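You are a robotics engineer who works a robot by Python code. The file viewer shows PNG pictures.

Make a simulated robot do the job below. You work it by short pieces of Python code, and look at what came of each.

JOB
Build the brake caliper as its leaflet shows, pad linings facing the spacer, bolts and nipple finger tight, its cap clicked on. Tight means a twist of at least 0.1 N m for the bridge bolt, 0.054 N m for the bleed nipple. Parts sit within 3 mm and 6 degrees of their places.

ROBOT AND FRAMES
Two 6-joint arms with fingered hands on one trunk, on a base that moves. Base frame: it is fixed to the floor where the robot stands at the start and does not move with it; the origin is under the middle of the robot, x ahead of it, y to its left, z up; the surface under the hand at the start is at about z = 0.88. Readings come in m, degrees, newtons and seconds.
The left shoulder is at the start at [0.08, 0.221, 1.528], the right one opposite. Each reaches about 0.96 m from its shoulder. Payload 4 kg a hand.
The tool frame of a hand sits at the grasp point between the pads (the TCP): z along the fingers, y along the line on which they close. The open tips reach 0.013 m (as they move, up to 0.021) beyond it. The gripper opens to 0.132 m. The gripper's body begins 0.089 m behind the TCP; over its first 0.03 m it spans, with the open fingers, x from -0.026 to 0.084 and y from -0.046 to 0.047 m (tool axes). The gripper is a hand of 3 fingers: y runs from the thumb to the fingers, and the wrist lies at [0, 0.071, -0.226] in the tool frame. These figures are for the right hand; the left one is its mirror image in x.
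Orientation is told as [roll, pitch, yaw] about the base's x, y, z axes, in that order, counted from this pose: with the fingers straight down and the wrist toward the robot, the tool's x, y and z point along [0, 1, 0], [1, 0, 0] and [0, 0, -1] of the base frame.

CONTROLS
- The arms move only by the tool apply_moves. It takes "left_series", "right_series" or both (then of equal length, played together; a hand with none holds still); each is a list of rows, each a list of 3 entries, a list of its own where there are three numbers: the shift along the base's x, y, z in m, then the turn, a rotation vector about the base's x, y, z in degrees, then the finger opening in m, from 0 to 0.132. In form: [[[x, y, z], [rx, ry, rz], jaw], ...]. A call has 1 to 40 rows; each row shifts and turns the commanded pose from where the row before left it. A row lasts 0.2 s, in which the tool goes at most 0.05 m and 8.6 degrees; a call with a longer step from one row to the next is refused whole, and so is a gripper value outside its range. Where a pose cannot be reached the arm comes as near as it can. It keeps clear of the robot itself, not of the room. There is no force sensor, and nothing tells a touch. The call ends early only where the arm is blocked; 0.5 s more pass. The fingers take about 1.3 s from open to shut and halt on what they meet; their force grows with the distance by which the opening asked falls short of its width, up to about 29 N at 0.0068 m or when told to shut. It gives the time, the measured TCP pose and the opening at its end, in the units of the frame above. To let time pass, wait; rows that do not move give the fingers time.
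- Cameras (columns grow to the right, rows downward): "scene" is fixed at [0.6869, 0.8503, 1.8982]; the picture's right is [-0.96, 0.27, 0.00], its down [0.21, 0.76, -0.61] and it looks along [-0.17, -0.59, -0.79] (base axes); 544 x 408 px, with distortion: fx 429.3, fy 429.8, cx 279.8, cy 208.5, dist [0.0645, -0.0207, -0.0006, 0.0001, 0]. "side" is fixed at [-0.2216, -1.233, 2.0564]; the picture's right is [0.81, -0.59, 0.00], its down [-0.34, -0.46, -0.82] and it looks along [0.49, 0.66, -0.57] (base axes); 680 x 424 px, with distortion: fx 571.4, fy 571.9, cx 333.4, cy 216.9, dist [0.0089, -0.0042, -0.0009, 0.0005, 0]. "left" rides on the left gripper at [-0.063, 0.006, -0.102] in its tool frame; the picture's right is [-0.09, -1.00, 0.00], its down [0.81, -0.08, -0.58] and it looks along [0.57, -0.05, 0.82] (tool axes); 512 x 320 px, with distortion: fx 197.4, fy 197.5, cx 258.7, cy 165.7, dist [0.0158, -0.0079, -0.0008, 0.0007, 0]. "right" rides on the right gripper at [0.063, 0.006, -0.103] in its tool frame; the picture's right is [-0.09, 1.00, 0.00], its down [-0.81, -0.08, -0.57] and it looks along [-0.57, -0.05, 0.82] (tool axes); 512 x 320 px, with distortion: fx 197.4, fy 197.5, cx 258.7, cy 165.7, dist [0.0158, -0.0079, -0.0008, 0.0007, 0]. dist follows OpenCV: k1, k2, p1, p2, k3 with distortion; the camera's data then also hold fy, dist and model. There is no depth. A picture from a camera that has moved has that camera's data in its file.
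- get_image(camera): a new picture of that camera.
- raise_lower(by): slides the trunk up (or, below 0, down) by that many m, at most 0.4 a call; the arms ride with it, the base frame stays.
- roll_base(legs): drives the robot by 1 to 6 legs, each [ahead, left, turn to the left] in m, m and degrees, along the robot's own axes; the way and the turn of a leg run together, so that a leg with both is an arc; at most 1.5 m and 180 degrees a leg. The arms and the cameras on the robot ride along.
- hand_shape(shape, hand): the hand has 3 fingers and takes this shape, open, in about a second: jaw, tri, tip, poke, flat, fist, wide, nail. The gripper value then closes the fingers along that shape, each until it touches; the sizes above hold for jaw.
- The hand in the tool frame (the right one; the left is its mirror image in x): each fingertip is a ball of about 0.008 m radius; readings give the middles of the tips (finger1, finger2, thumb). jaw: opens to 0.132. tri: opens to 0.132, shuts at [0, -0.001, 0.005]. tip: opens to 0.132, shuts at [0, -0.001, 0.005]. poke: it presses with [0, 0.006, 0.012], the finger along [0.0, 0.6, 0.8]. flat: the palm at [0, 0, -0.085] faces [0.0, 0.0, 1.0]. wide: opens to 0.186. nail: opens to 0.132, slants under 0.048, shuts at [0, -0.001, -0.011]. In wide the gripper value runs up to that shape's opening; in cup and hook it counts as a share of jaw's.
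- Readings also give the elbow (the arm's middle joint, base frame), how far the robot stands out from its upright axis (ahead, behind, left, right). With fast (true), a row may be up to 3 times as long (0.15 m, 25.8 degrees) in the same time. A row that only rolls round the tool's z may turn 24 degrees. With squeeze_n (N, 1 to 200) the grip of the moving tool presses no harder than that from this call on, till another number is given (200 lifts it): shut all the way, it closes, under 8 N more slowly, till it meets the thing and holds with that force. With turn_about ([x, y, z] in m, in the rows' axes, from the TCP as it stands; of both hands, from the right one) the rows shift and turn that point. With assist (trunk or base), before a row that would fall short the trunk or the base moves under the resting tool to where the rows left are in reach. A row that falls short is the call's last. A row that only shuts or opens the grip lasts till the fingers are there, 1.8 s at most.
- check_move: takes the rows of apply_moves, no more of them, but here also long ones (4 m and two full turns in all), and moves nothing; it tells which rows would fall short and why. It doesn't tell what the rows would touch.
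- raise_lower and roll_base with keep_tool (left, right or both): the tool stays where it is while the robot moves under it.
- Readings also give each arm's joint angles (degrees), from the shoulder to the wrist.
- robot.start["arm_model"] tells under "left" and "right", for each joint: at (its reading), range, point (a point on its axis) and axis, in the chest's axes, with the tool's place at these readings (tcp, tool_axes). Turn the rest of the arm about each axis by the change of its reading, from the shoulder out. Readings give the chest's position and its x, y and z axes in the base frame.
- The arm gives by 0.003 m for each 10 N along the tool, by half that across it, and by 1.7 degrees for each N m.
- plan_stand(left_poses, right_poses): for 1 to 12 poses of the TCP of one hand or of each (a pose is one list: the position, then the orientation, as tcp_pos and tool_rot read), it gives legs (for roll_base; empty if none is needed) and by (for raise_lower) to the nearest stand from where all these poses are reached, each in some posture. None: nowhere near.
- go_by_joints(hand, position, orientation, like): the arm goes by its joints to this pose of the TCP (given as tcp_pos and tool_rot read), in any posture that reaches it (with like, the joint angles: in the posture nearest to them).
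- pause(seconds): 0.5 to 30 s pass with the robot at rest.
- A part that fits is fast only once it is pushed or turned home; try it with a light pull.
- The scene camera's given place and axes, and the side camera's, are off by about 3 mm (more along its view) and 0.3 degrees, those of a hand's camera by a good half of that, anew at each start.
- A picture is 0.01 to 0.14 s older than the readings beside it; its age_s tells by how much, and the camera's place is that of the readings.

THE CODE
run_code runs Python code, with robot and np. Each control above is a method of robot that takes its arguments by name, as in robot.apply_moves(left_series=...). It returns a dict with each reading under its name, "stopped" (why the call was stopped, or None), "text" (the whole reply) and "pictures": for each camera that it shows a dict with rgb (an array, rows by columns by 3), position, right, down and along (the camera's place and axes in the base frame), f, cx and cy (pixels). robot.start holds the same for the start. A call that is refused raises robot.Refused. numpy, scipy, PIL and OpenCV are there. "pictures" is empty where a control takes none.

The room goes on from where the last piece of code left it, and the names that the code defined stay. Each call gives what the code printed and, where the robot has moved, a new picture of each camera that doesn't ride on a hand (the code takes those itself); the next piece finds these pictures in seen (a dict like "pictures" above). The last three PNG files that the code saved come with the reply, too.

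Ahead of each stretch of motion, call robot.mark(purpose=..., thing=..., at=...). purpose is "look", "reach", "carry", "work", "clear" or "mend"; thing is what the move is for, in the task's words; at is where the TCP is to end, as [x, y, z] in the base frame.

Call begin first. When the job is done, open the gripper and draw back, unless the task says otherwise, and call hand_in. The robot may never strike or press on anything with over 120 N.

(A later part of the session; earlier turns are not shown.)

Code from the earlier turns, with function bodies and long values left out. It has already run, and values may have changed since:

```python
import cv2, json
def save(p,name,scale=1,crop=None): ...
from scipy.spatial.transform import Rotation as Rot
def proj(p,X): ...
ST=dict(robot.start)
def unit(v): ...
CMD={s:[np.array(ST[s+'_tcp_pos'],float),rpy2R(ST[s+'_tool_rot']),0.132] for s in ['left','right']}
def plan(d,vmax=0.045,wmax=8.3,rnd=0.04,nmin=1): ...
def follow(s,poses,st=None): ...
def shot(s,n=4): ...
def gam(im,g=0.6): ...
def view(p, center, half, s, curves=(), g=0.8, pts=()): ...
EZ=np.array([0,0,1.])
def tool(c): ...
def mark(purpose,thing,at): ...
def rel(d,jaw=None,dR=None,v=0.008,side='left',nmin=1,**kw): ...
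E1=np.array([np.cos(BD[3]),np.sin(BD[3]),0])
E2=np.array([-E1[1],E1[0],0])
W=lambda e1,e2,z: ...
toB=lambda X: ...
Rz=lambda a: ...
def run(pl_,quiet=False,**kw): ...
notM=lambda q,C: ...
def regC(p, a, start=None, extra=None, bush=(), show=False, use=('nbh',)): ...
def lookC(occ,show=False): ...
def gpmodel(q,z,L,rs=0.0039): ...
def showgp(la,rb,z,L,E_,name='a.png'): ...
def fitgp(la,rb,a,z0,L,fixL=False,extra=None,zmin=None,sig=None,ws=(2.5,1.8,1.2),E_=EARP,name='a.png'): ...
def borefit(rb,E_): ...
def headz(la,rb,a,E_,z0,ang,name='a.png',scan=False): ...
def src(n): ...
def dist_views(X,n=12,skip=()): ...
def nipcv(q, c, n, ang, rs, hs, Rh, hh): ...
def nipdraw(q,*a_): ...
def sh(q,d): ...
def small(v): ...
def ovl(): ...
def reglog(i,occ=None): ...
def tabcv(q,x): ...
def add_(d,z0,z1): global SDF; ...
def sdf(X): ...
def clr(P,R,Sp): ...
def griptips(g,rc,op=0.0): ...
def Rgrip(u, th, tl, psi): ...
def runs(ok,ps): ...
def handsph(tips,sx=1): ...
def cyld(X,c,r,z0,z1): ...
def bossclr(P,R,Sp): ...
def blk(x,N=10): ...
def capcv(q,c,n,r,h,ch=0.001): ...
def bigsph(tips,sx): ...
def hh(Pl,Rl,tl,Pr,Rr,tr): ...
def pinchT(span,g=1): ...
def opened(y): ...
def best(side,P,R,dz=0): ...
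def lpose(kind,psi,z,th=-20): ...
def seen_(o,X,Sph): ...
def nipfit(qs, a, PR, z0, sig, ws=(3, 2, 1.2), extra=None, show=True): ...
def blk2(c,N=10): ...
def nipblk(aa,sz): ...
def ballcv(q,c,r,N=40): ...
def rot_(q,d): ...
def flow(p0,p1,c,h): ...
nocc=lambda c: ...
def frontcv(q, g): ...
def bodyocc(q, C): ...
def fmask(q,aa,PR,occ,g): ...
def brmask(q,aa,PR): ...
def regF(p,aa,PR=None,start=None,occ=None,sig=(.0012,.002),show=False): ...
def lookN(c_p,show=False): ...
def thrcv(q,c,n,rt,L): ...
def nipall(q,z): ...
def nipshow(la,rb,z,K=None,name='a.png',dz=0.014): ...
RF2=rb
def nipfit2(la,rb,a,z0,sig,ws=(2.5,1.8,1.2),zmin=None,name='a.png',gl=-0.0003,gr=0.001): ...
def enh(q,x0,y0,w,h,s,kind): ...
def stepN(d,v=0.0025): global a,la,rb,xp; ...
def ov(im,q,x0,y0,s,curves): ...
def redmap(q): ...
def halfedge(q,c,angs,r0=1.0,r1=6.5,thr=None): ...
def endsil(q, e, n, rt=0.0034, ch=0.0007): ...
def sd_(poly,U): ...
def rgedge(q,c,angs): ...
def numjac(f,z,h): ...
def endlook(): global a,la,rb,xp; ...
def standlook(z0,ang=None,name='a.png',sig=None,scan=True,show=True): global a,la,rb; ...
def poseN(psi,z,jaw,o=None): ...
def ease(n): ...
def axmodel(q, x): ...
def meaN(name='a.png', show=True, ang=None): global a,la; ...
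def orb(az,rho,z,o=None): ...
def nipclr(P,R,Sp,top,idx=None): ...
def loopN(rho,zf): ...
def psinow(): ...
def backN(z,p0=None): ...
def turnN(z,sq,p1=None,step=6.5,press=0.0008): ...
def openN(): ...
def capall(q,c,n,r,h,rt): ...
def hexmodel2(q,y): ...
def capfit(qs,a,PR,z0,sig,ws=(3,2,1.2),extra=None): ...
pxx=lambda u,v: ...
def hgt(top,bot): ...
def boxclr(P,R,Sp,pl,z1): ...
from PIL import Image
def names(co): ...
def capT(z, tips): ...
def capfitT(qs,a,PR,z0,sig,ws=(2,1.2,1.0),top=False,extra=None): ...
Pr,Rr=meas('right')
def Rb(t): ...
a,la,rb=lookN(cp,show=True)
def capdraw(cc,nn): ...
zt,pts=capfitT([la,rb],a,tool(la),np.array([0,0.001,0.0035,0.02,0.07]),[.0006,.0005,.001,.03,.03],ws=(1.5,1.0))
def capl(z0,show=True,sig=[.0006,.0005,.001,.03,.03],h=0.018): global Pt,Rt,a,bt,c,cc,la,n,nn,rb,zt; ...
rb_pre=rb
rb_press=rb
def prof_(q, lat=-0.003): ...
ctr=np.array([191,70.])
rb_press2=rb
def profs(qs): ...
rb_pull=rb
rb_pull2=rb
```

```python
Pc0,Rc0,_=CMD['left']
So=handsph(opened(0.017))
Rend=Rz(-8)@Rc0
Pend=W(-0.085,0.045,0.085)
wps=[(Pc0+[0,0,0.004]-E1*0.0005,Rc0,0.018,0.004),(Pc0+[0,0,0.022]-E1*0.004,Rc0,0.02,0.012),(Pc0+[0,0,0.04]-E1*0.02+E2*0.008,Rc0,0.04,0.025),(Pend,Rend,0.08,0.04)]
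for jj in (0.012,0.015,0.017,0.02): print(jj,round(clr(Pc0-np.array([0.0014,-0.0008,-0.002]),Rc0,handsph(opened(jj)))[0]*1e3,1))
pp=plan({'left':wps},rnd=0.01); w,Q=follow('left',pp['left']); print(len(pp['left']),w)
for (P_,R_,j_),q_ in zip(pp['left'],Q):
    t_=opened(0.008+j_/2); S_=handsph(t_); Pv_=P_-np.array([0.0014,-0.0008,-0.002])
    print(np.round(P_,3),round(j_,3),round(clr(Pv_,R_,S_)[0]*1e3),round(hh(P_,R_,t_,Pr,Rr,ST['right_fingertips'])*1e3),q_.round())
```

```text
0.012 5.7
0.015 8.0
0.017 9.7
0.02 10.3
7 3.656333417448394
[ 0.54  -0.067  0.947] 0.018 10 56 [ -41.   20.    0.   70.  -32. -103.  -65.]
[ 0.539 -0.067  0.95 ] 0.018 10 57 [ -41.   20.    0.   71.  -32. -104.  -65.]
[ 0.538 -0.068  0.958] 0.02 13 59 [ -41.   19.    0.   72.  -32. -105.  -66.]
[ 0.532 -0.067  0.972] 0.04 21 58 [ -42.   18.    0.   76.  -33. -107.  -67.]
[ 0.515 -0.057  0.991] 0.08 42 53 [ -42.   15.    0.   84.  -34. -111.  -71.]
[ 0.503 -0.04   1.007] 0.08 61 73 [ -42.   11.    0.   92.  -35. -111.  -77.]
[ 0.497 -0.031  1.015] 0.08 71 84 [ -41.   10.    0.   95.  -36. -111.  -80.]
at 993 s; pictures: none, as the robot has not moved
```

```python
mark('clear','cap',Pend)
r=run({'left':[[Pc0,Rc0,0.018]]+pp['left']})
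a,b=shot('left',8),shot('right',8)
la=regF(a,a,show=True); rb=regF(b,a,PR=tool(la),start=RF2,sig=(.0005,.001),show=True)
Image.fromarray(a['rgb']).resize((1536,960),Image.LANCZOS).save('l.png')
Image.fromarray(b['rgb']).resize((1536,960),Image.LANCZOS).save('r.png')
z0=np.r_[W(-0.044,0,0.0172),0,0]
zf,pts=capfit([la,rb],a,tool(la),z0,[.001,.001,.002,.05,.05],ws=(2,1.5,1.0))
print('cap top',toB(zf[:3])*1e3,'tilt',np.degrees(zf[3:]))
c3=W(-0.044,0,0.006)
save(np.vstack([np.hstack([view(q_,c3,28,14,g=0.55),view(q_,c3,28,14,curves=[p_],g=0.55)]) for q_,p_ in zip((la,rb),pts)]),'c.png')
```

```text
left pos [ 0.4975 -0.0317  1.0177] rot [2.6, -5.4, -111.4] err mm [ 0.3 -0.2  3.1] deg [-0.2  0.1 -0. ] open 0.08 q [-41.7, 9.8, 0.0, 95.4, -36.0, -111.9, -80.4] t 995.6
n 133 median px 0.15 sd [0.0009 0.0007 0.0007 0.0031 0.0038 0.003 ]
n 109 median px 0.13 sd [0.0006 0.0005 0.0004 0.002  0.0024 0.0017]
n 132 median px 0.24 sd [0.0003 0.0002 0.0002 0.0369 0.0286]
cap top [-45.0638  -0.2767  17.2319] tilt [-4.3608 -0.311 ]
at 996 s; pictures: scene, side, l.png, r.png, c.png
```

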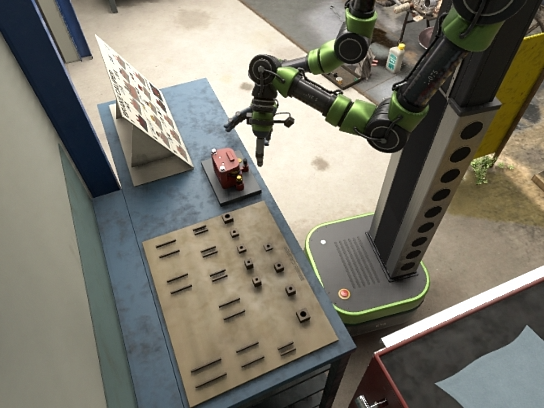

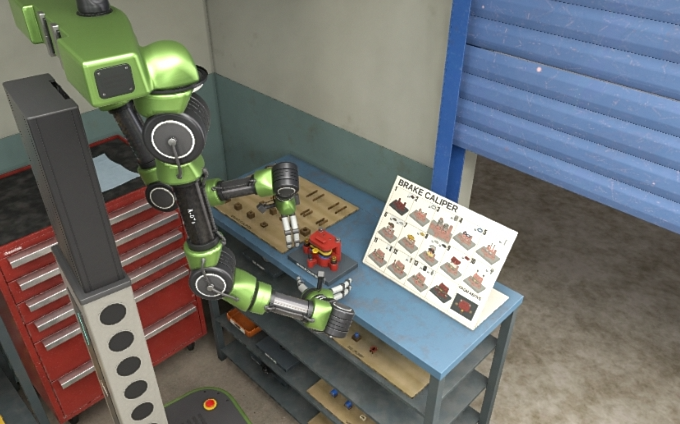

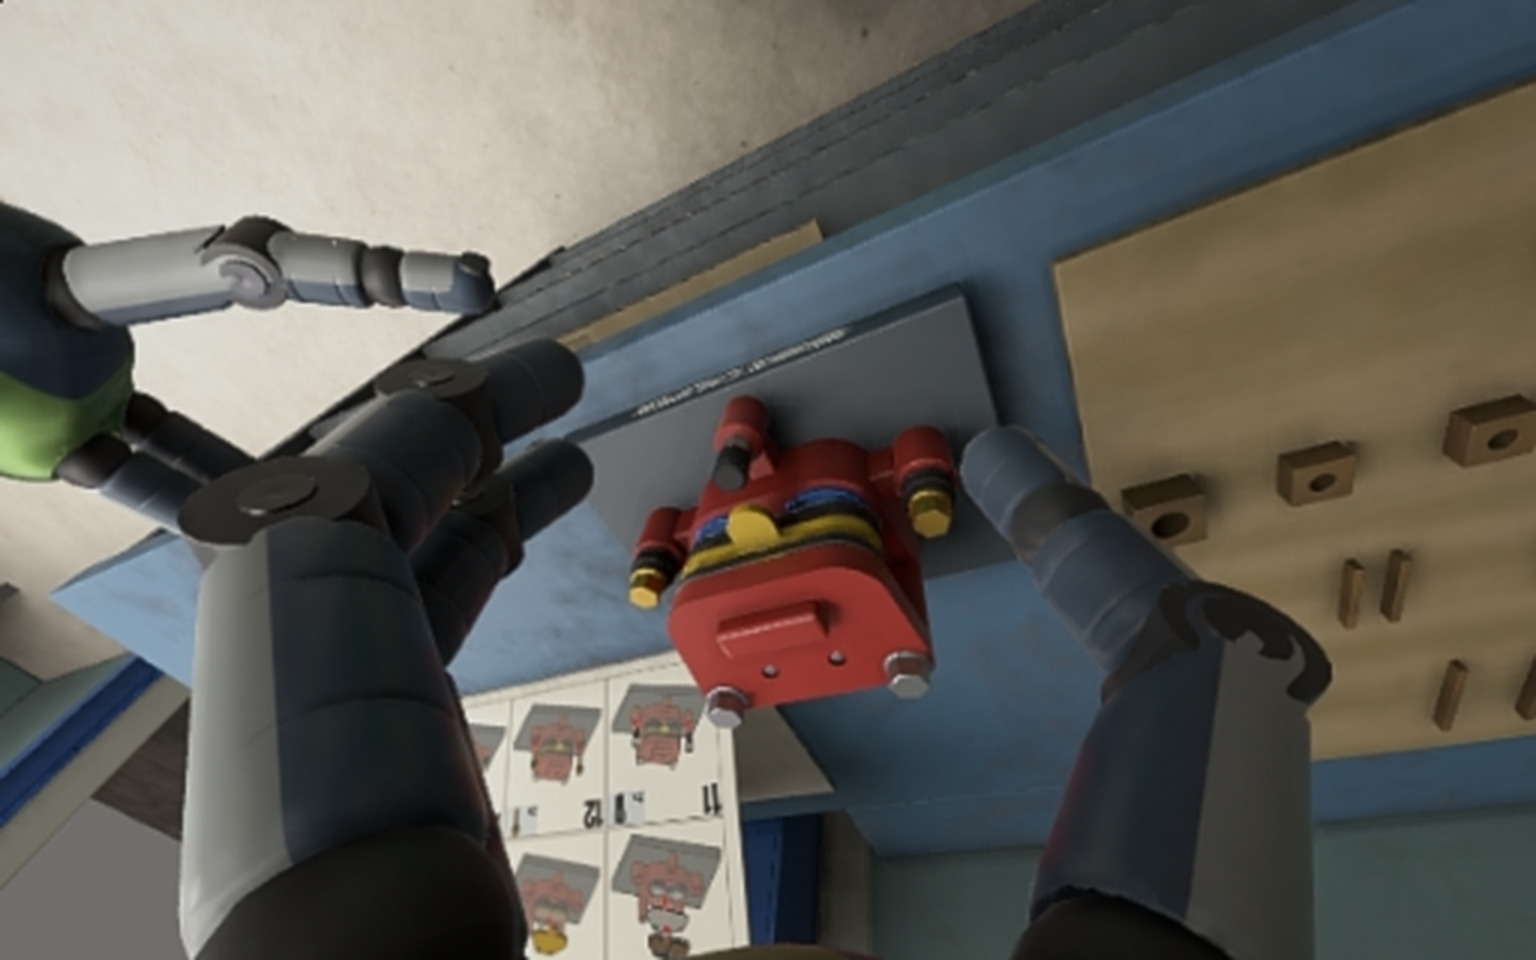

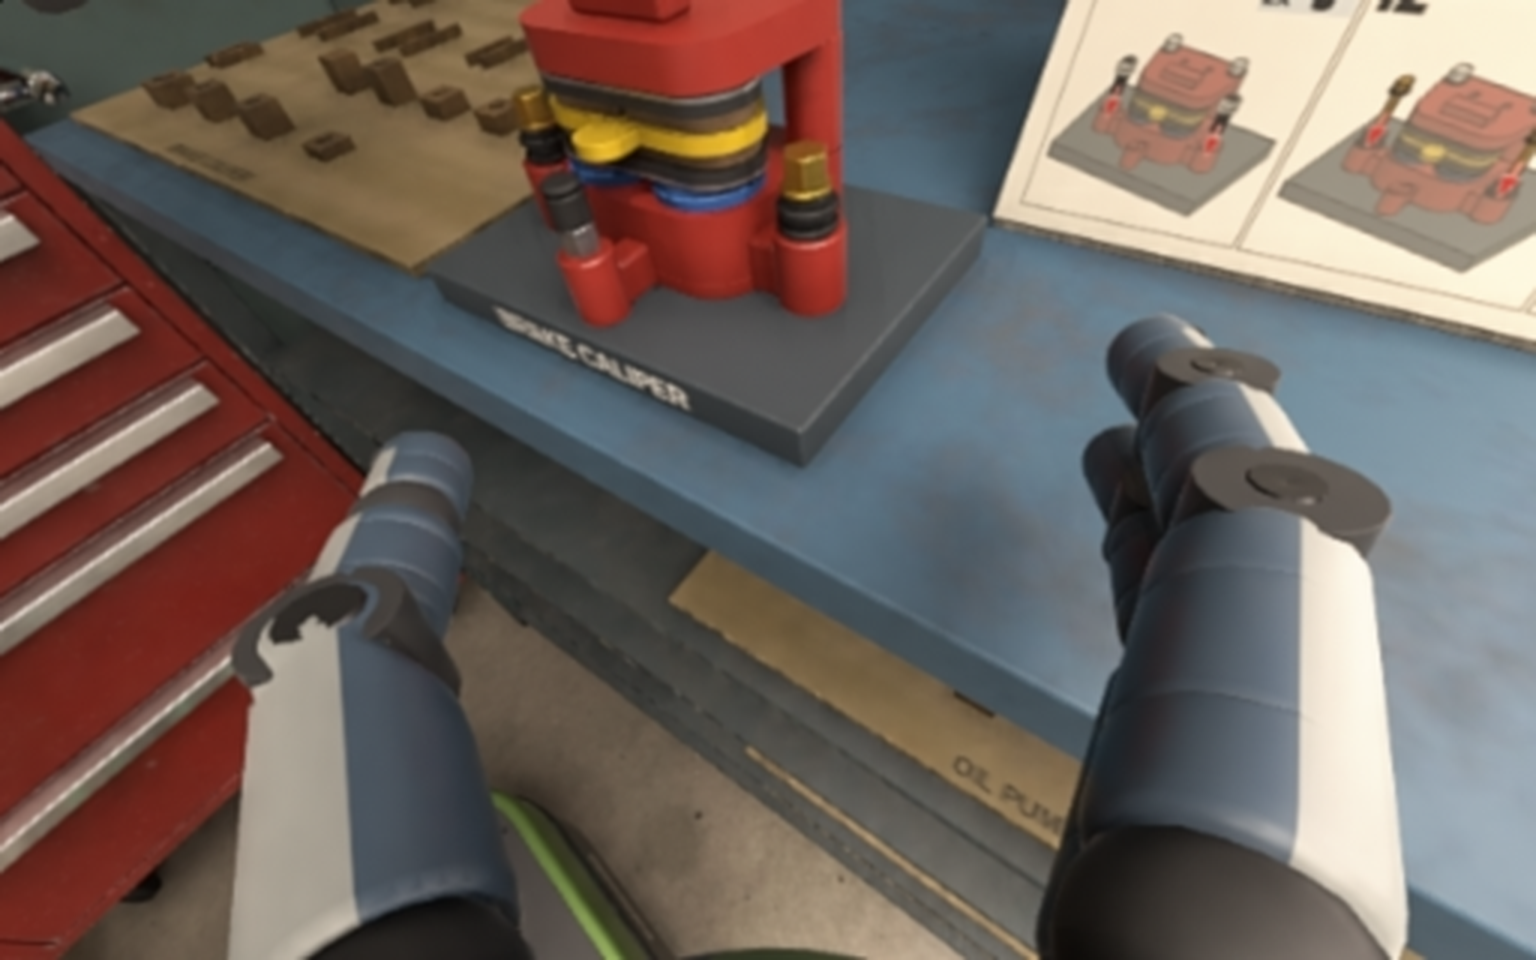

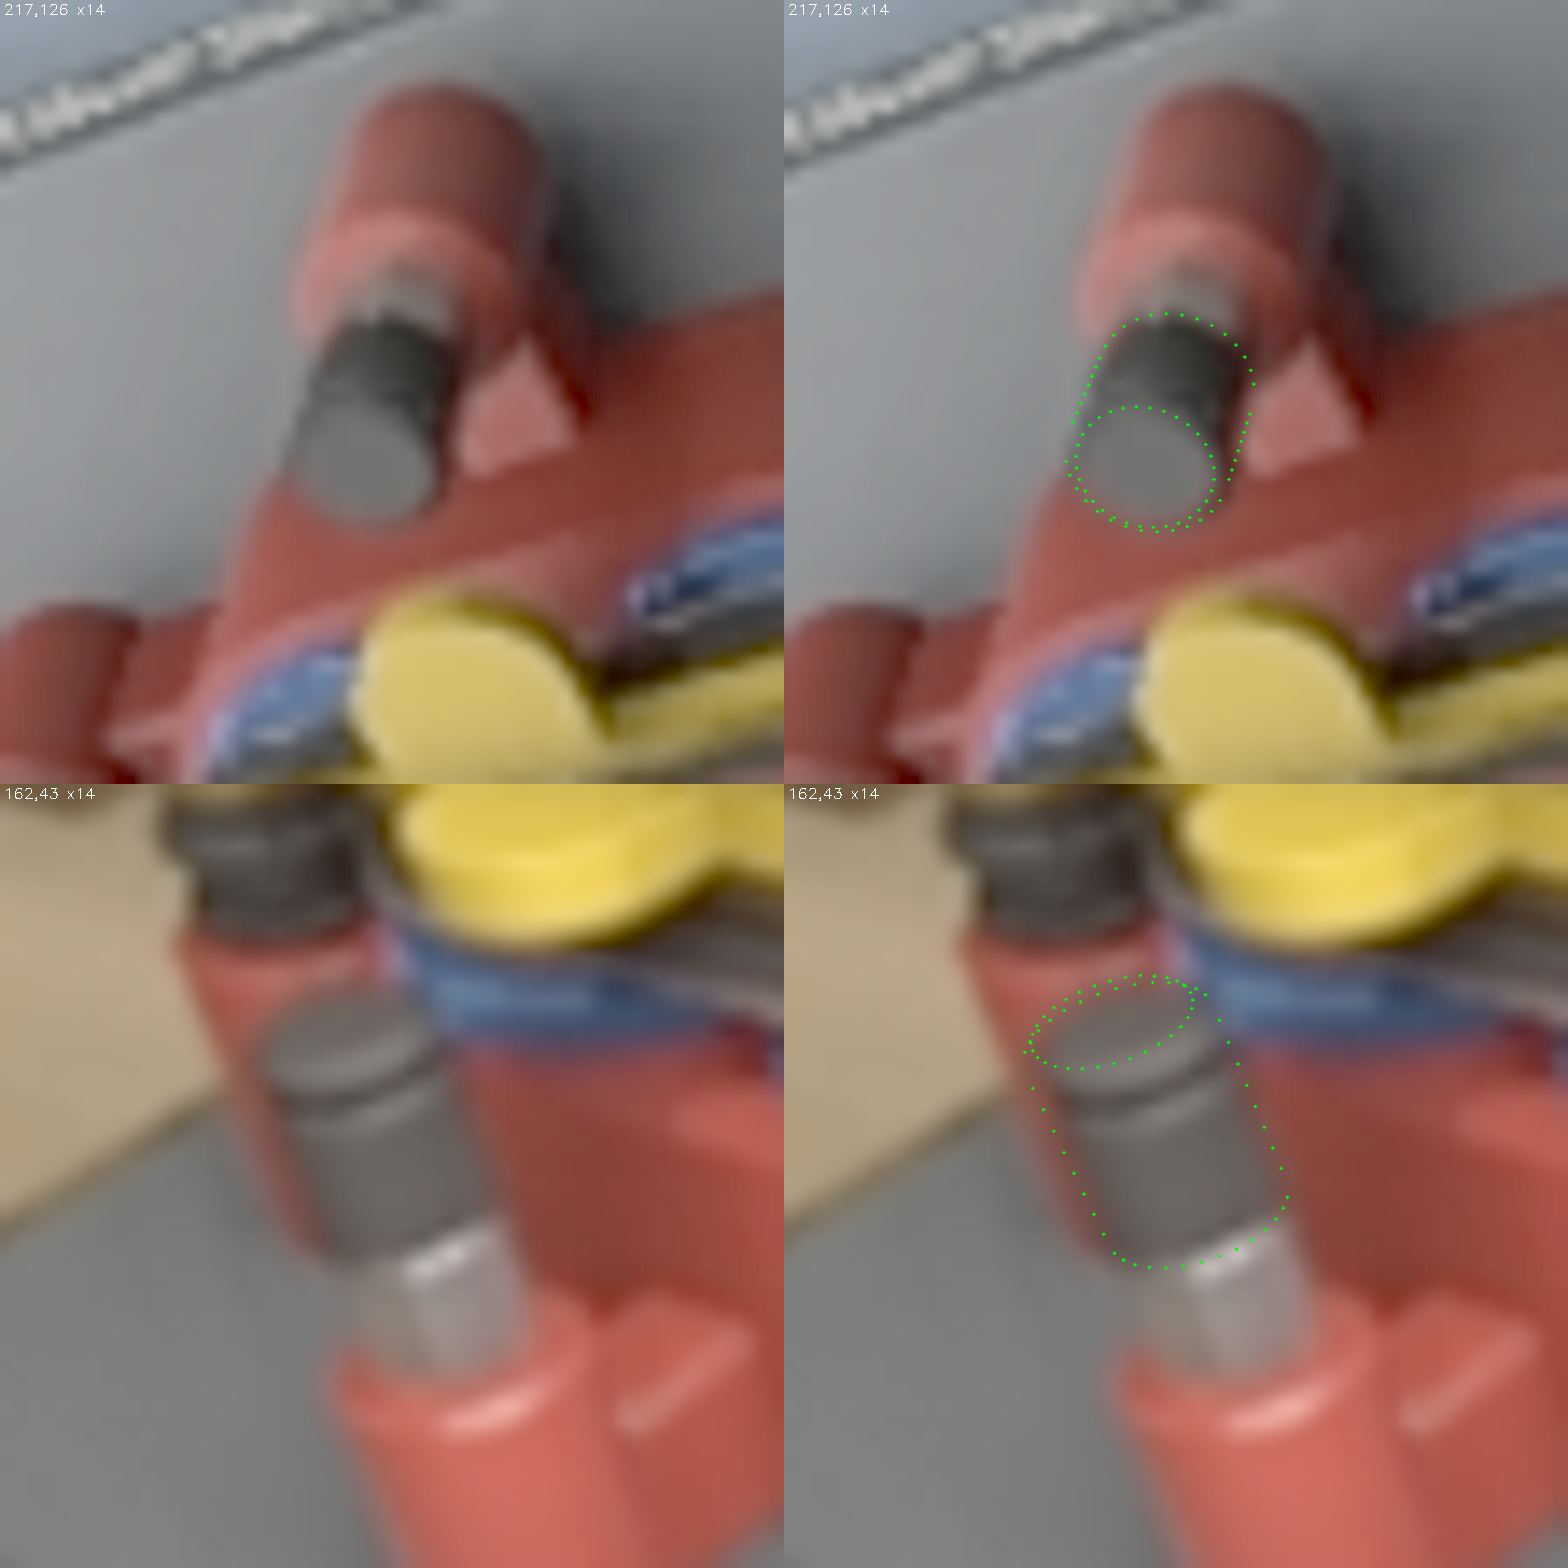

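```python
a,b=shot('left',16),shot('right',24)
la=regF(a,a); rb=regF(b,a,PR=tool(la),start=RF2,sig=(.0005,.001))
from scipy.ndimage import map_coordinates
def rect(q,zr=(-0.03,0.022),hw=0.014,st_=0.0001):
    v=q['position']-W(-0.044,0,0); v[2]=0; v=unit(v); s=np.cross(EZ,v)
    zs=np.arange(zr[1],zr[0],-st_); ls=np.arange(-hw,hw,st_)
    X=W(-0.044,0,0)+zs[:,None,None]*EZ+ls[None,:,None]*s
    uv=proj(q,X.reshape(-1,3)); im=np.stack([map_coordinates(q['f32'][...,k],[uv[:,1],uv[:,0]],order=3) for k in range(3)],-1).reshape(len(zs),len(ls),3)
    return zs,ls,im
ims=[]
for q_ in (rb,la):
    zs,ls,im=rect(q_,zr=(-0.03,0.028)); im8=np.ascontiguousarray(gam(np.clip(im,0,255).astype(np.uint8),0.55)); im8=cv2.resize(im8,None,fx=2,fy=2)
    for l_ in (-0.0064,0,0.0064):
        x=int((l_+0.014)/0.0001*2)
        for y in range(0,im8.shape[0],14): cv2.circle(im8,(x,y),1,(0,255,0),-1)
    ims.append(im8)
save(np.hstack(ims),'c.png')
zs,ls,im=rect(rb)
for z_ in np.arange(0.016,-0.022,-0.002):
    i=np.abs(zs-z_).argmin(); row=im[i-5:i+6].mean(0); g=np.linalg.norm(np.gradient(np.log(row+10),axis=0),axis=1)
    lo,hi=(0.004,0.0085) if z_>-0.005 else (0.007,0.0115)
    L=ls[(ls<-lo)&(ls>-hi)][g[(ls<-lo)&(ls>-hi)].argmax()]; R_=ls[(ls>lo)&(ls<hi)][g[(ls>lo)&(ls<hi)].argmax()]
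    print('z %.0f L %.1f R %.1f mid %.2f'%(z_*1e3,L*1e3,R_*1e3,(L+R_)*500))
```

```text
z 16 L -8.0 R 6.2 mid -0.90
z 14 L -5.0 R 4.3 mid -0.35
z 12 L -6.2 R 5.8 mid -0.20
z 10 L -8.2 R 5.7 mid -1.25
z 8 L -8.1 R 5.9 mid -1.10
z 6 L -8.1 R 5.7 mid -1.20
z 4 L -7.7 R 5.8 mid -0.95
z 2 L -6.9 R 6.2 mid -0.35
z 0 L -4.0 R 6.0 mid 1.00
z -2 L -5.9 R 6.0 mid 0.05
z -4 L -5.8 R 8.3 mid 1.25
z -6 L -8.9 R 9.4 mid 0.25
z -8 L -10.0 R 8.9 mid -0.55
z -10 L -9.8 R 8.1 mid -0.85
z -12 L -9.3 R 7.6 mid -0.85
z -14 L -9.5 R 8.8 mid -0.35
z -16 L -10.1 R 9.2 mid -0.45
z -18 L -10.3 R 7.6 mid -1.35
z -20 L -10.4 R 7.8 mid -1.30
at 996 s; pictures: c.png
```

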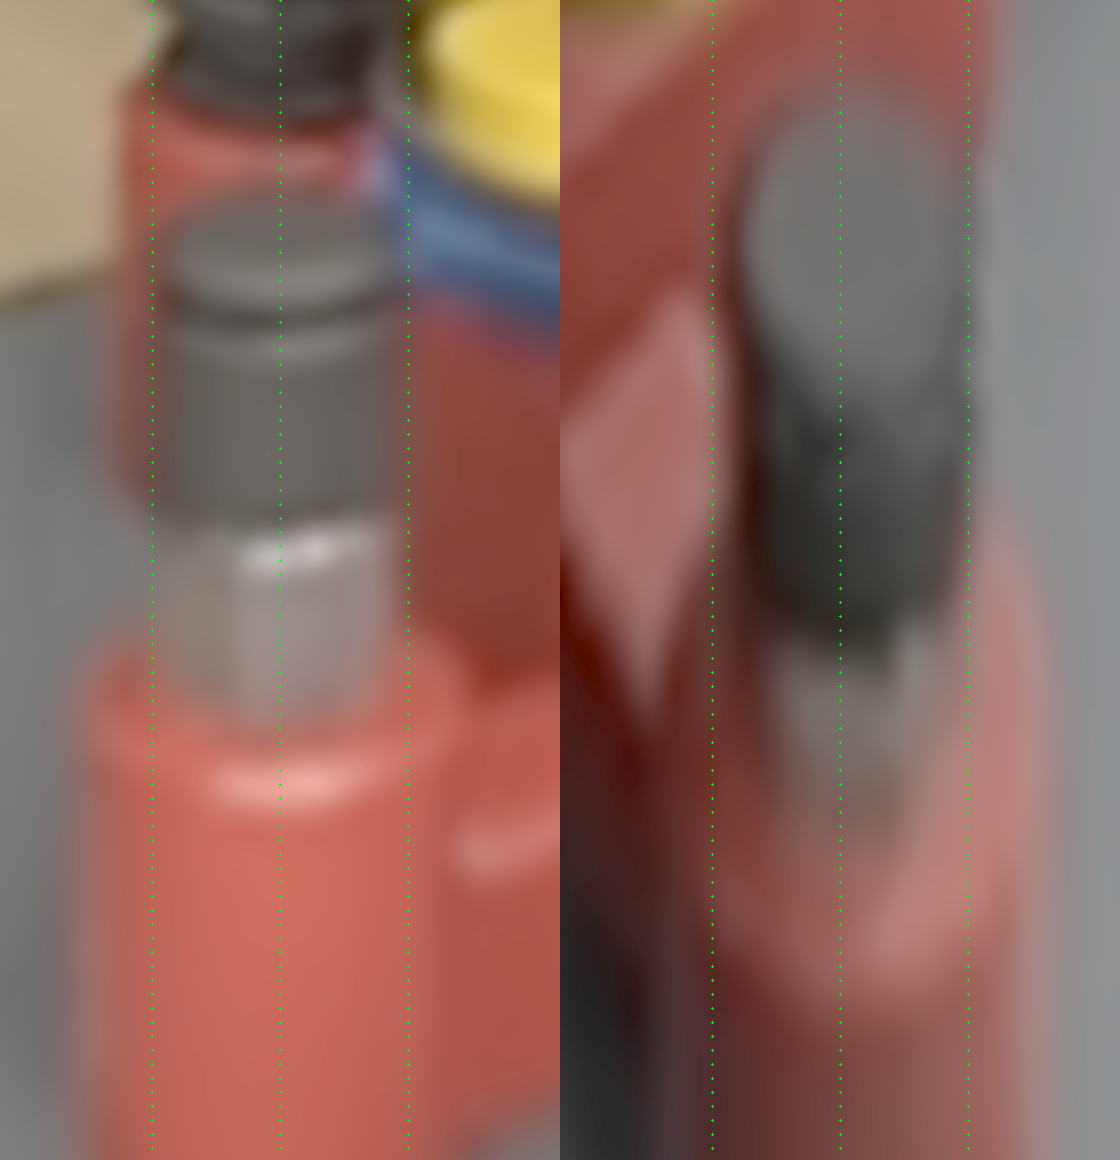

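```python
im1=Image.fromarray(gam(b['rgb'],0.7)).crop((160,0,300,115)).resize((1260,1035),Image.BICUBIC); im1.save('r.png')
im2=Image.fromarray(gam(a['rgb'],0.7)).crop((195,120,330,250)).rotate(180).resize((1080,1040),Image.BICUBIC); im2.save('l.png')
ps=[robot.get_image(camera='side')['pictures']['side']['rgb'].astype(np.float32) for i in range(12)]
s_=np.clip(np.mean(ps,0),0,255).astype(np.uint8)
Image.fromarray(s_).crop((280,165,530,335)).resize((1750,1190),Image.BICUBIC).save('s.png')
print(ST['right_opening'],ST['right_shape'],CMD['right'][0],ST['right_joint angles'])
```

```text
0.132 jaw [ 0.5123 -0.1893  0.9372] [32.5, -2.1, 0.0, 67.4, 64.6, -109.1, -21.0]
at 996 s; pictures: r.png, l.png, s.png
```

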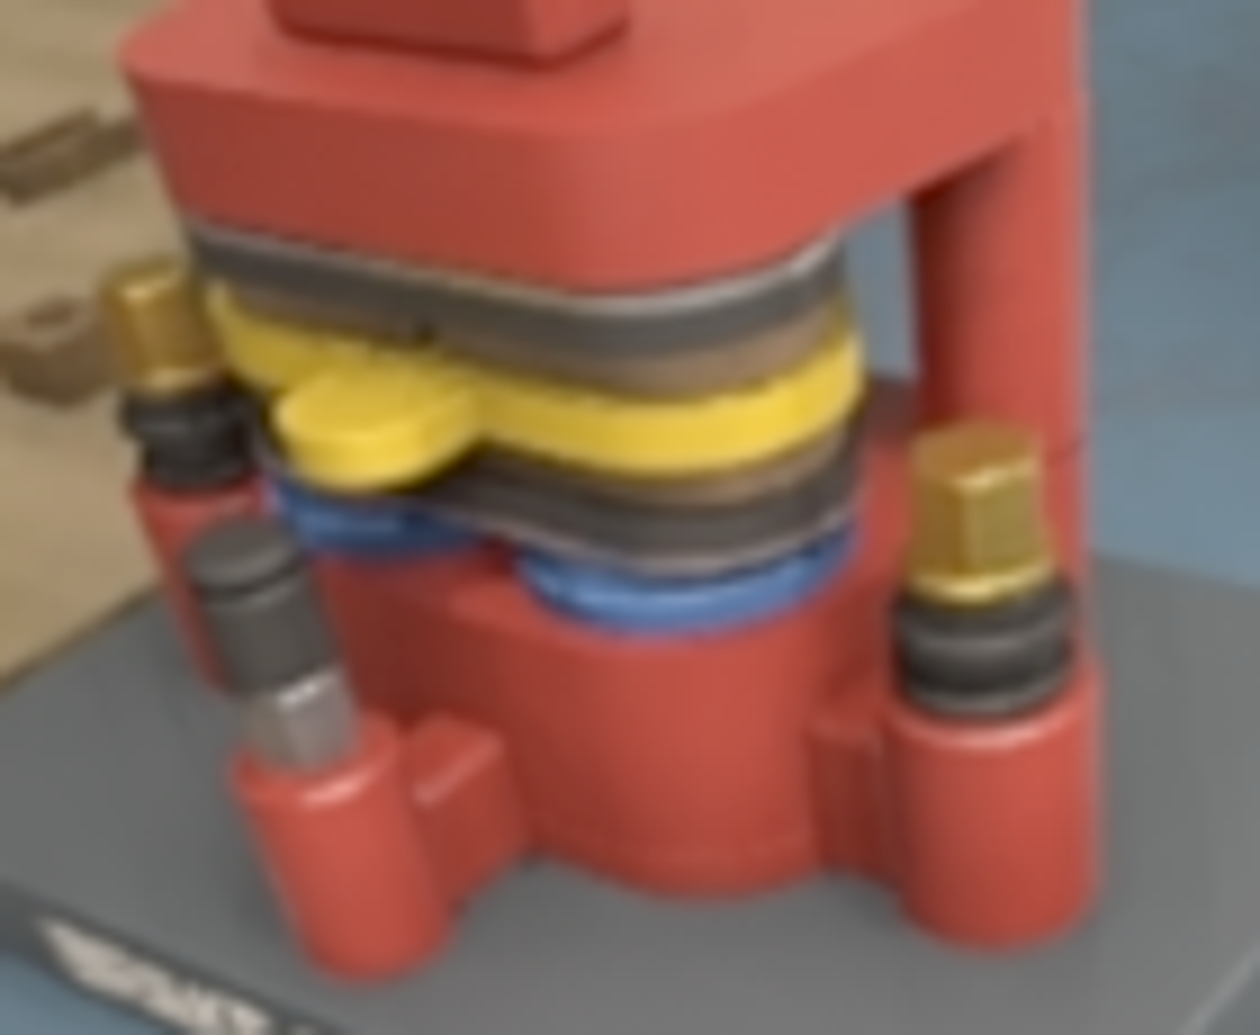

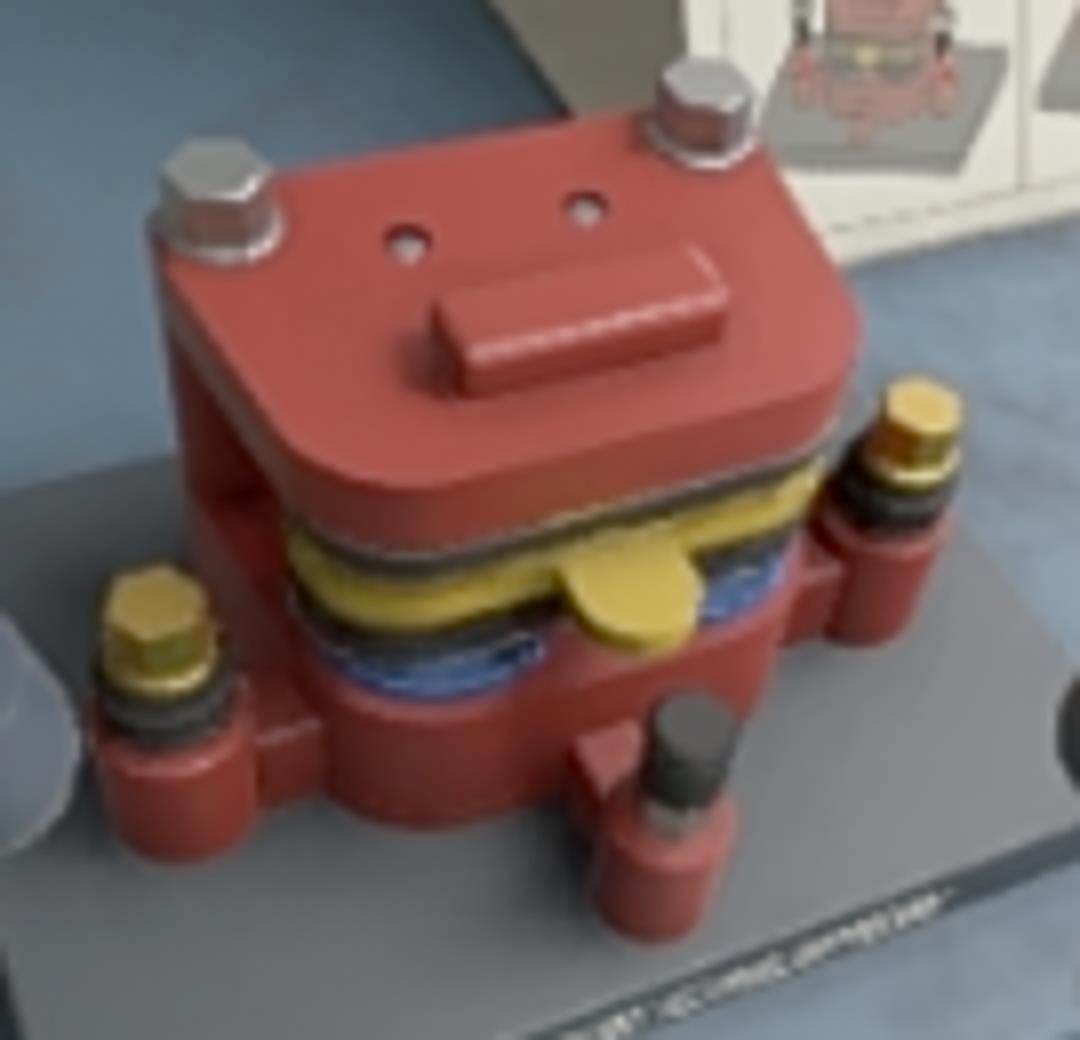

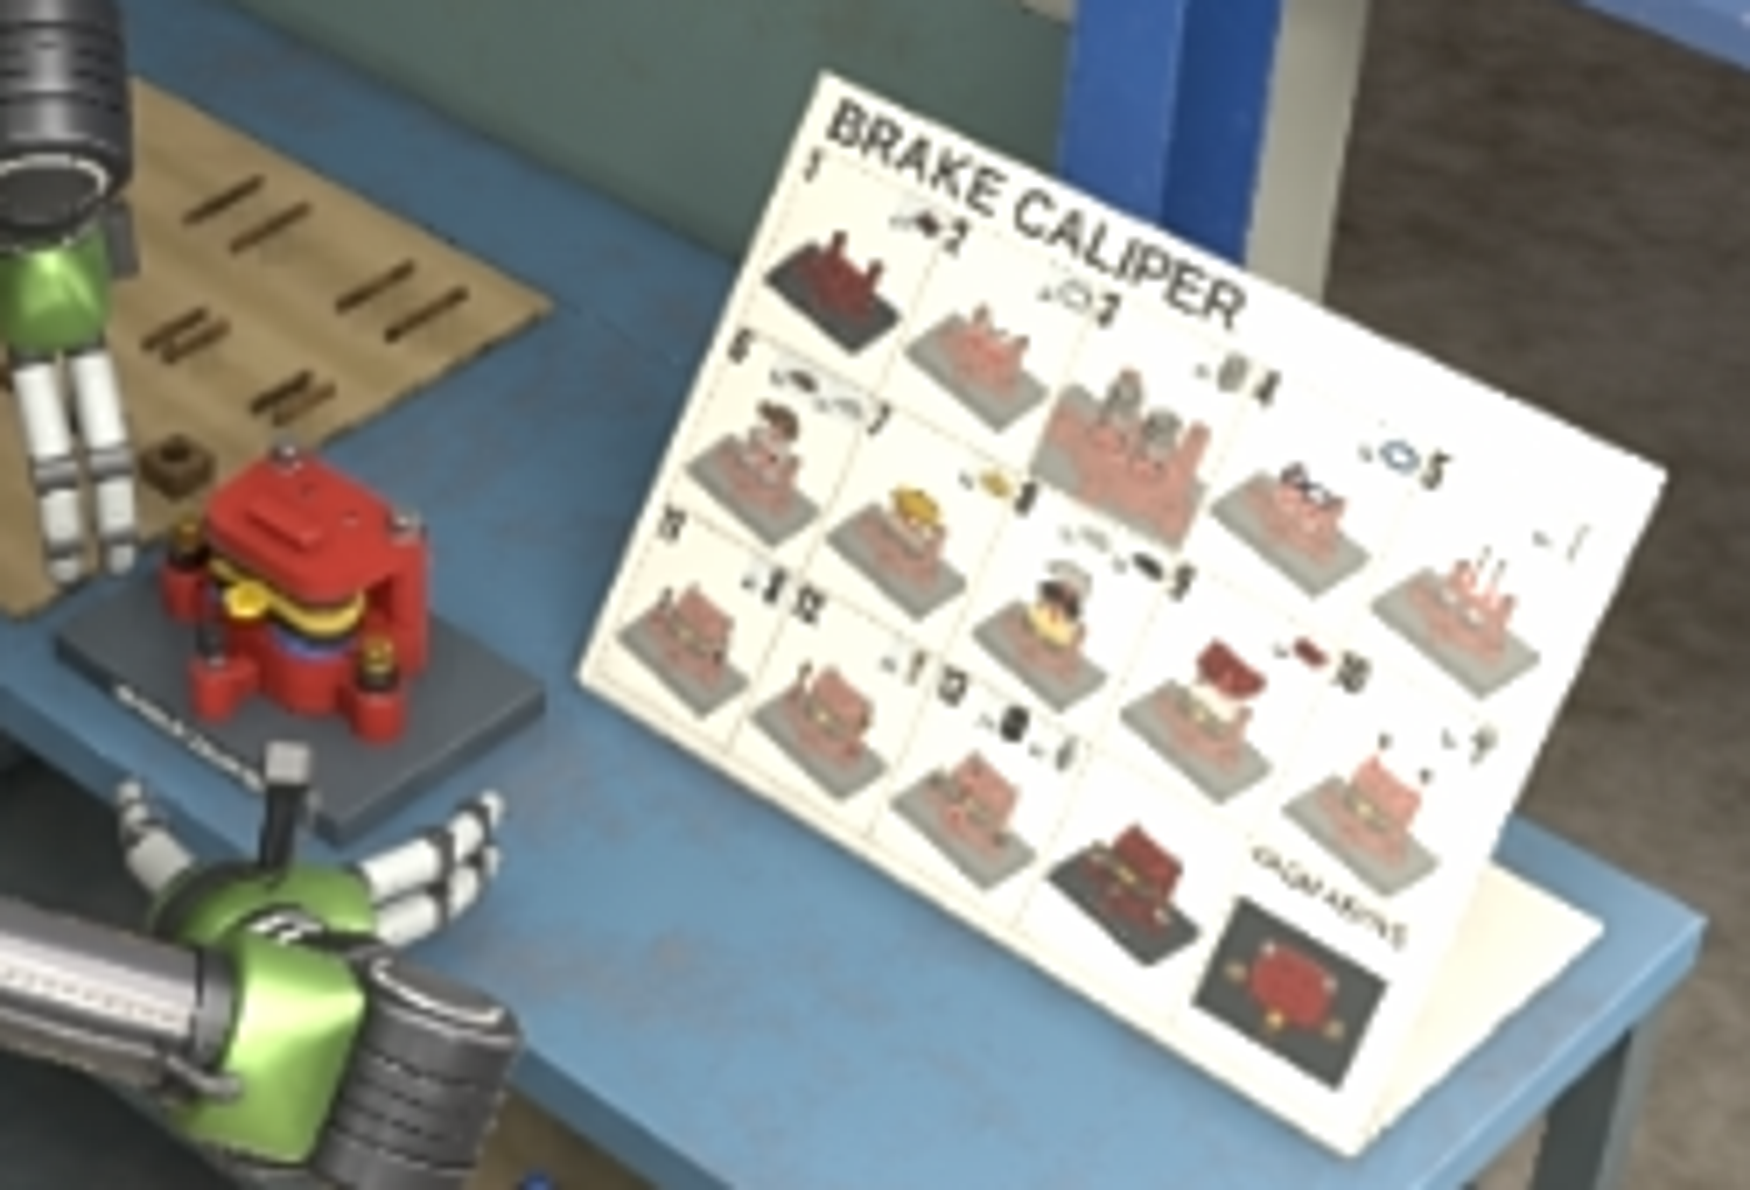

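```python
Pl_,Rl_,_=CMD['left']; Pr_,Rr_,jr_=CMD['right']
def tryw(dl,tl,dr,tr):
    wl=[(Pl_+dl,Rot.from_rotvec(tl,degrees=True).as_matrix()@Rl_,0.10,0.04)]; wr=[(Pr_+dr,Rot.from_rotvec(tr,degrees=True).as_matrix()@Rr_,jr_,0.04)]
    pp=plan({'left':wl,'right':wr}); 
    print(len(pp['left']),round(follow('left',pp['left'])[0],1),round(follow('right',pp['right'])[0],1),round(min(hh(l[0],l[1],opened(0.058),r_[0],r_[1],ST['right_fingertips']) for l,r_ in zip(pp['left'],pp['right']))*1e3)); return pp
pp=tryw(np.array([-0.03,0.07,0.03]),[0,-8,-8],np.array([-0.03,-0.07,0.05]),[0,0,0])
pp2=tryw(np.array([-0.03,0.07,0.03]),[0,-8,-8],np.array([-0.03,-0.07,0.05]),[0,0,-10])
pp3=tryw(np.array([-0.03,0.07,0.03]),[0,-8,-8],np.array([-0.03,-0.07,0.05]),[0,0,10])
```

```text
4 4.5 -8.5 90
4 4.5 -1.2 88
4 4.5 -14.5 91
at 996 s; pictures: none, as the robot has not moved
```

```python
ax=unit(np.cross(Rr_[:,2],[0,0,-1.]))
for tr in (ax*10,ax*15,ax*10+np.array([0,0,-10.]),np.array([0,0,-20.])):
    print(np.round(tr),end=' '); pp=tryw(np.array([-0.03,0.07,0.03]),[0,-8,-8],np.array([-0.025,-0.07,0.05]),tr)
    P_,R_,_=pp['right'][-1]; print('   lowest tip z',min((P_+R_@np.array(t))[2] for t in ST['right_fingertips']).round(3),follow('right',pp['right'])[1][-1].round())
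```

```text
[-7.  7.  0.] 4 4.5 -7.4 90
   lowest tip z 0.975 [  41.   -4.    0.   85.   58. -122.   -7.]
[-11.  11.   0.] 4 4.5 -7.2 90
   lowest tip z 0.975 [  40.   -5.    0.   89.   56. -122.   -3.]
[ -7.   7. -10.] 4 4.5 0.5 88
   lowest tip z 0.976 [  43.  -10.    0.   91.   62. -114.   -3.]
[  0.   0. -20.] 4 4.5 6.6 87
   lowest tip z 0.974 [  46.  -14.    0.   88.   70. -107.  -10.]
at 996 s; pictures: none, as the robot has not moved
```

```python
mark('clear','brake caliper',pp['left'][-1][0])
r=run(pp)
a,b=shot('left',8),shot('right',8)
Image.fromarray(np.vstack([a['rgb'],b['rgb']])).resize((1280,1600),Image.LANCZOS).save('l.png')
```

```text
left pos [0.4678 0.0403 1.0454] rot [9.6, -1.6, -119.3] err mm [0.6 1.8 0.8] deg [0.2 0.1 0.5] open 0.1008 q [-39.7, -4.5, 0.0, 115.7, -41.1, -105.4, -89.6] t 997.4
right pos [ 0.4878 -0.2581  0.9851] rot [72.3, 0.1, -65.1] err mm [ 0.5  1.2 -2.1] deg [-0.   0.3  0.1] open 0.132 q [46.9, -13.9, 0.0, 87.8, 69.7, -107.6, -10.6] t 997.4
at 997 s; pictures: scene, side, l.png
```

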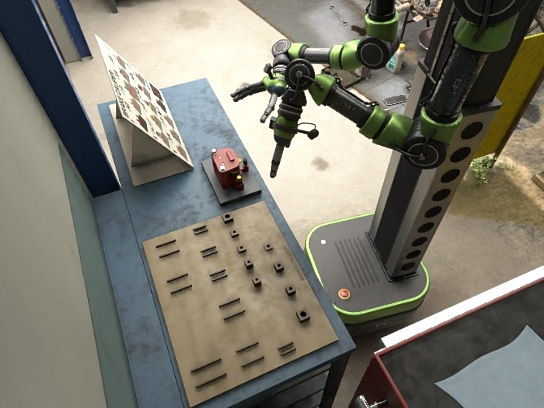

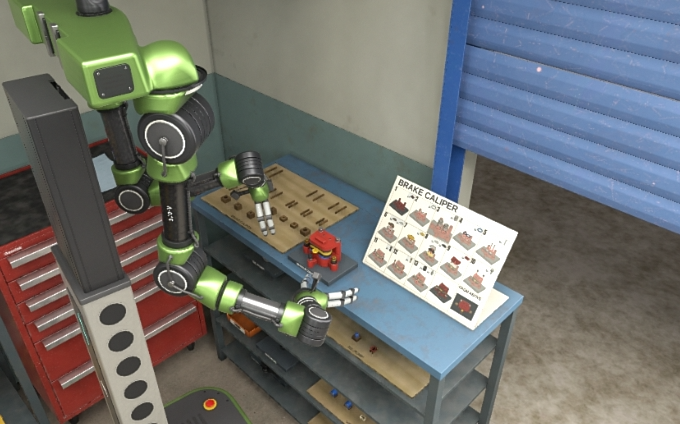

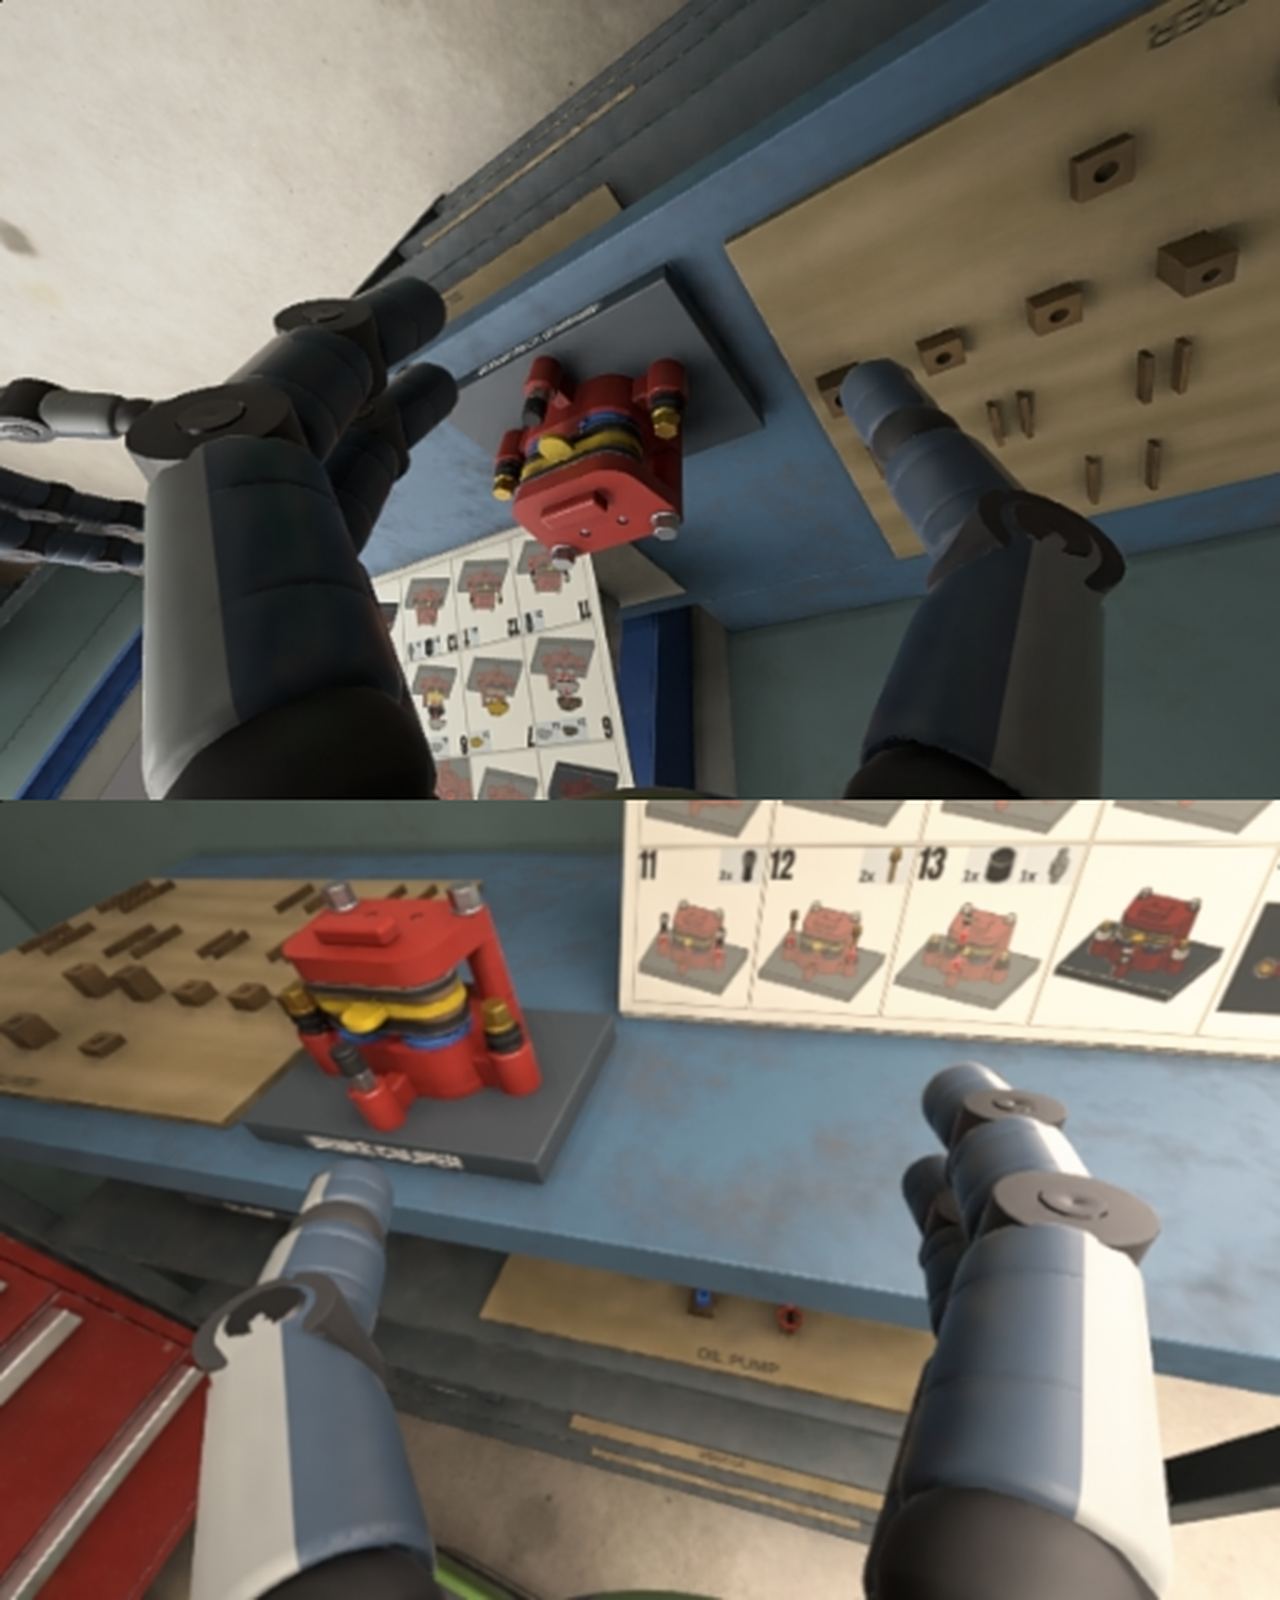

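Request:
hand_in()

```text
Handed in.
```

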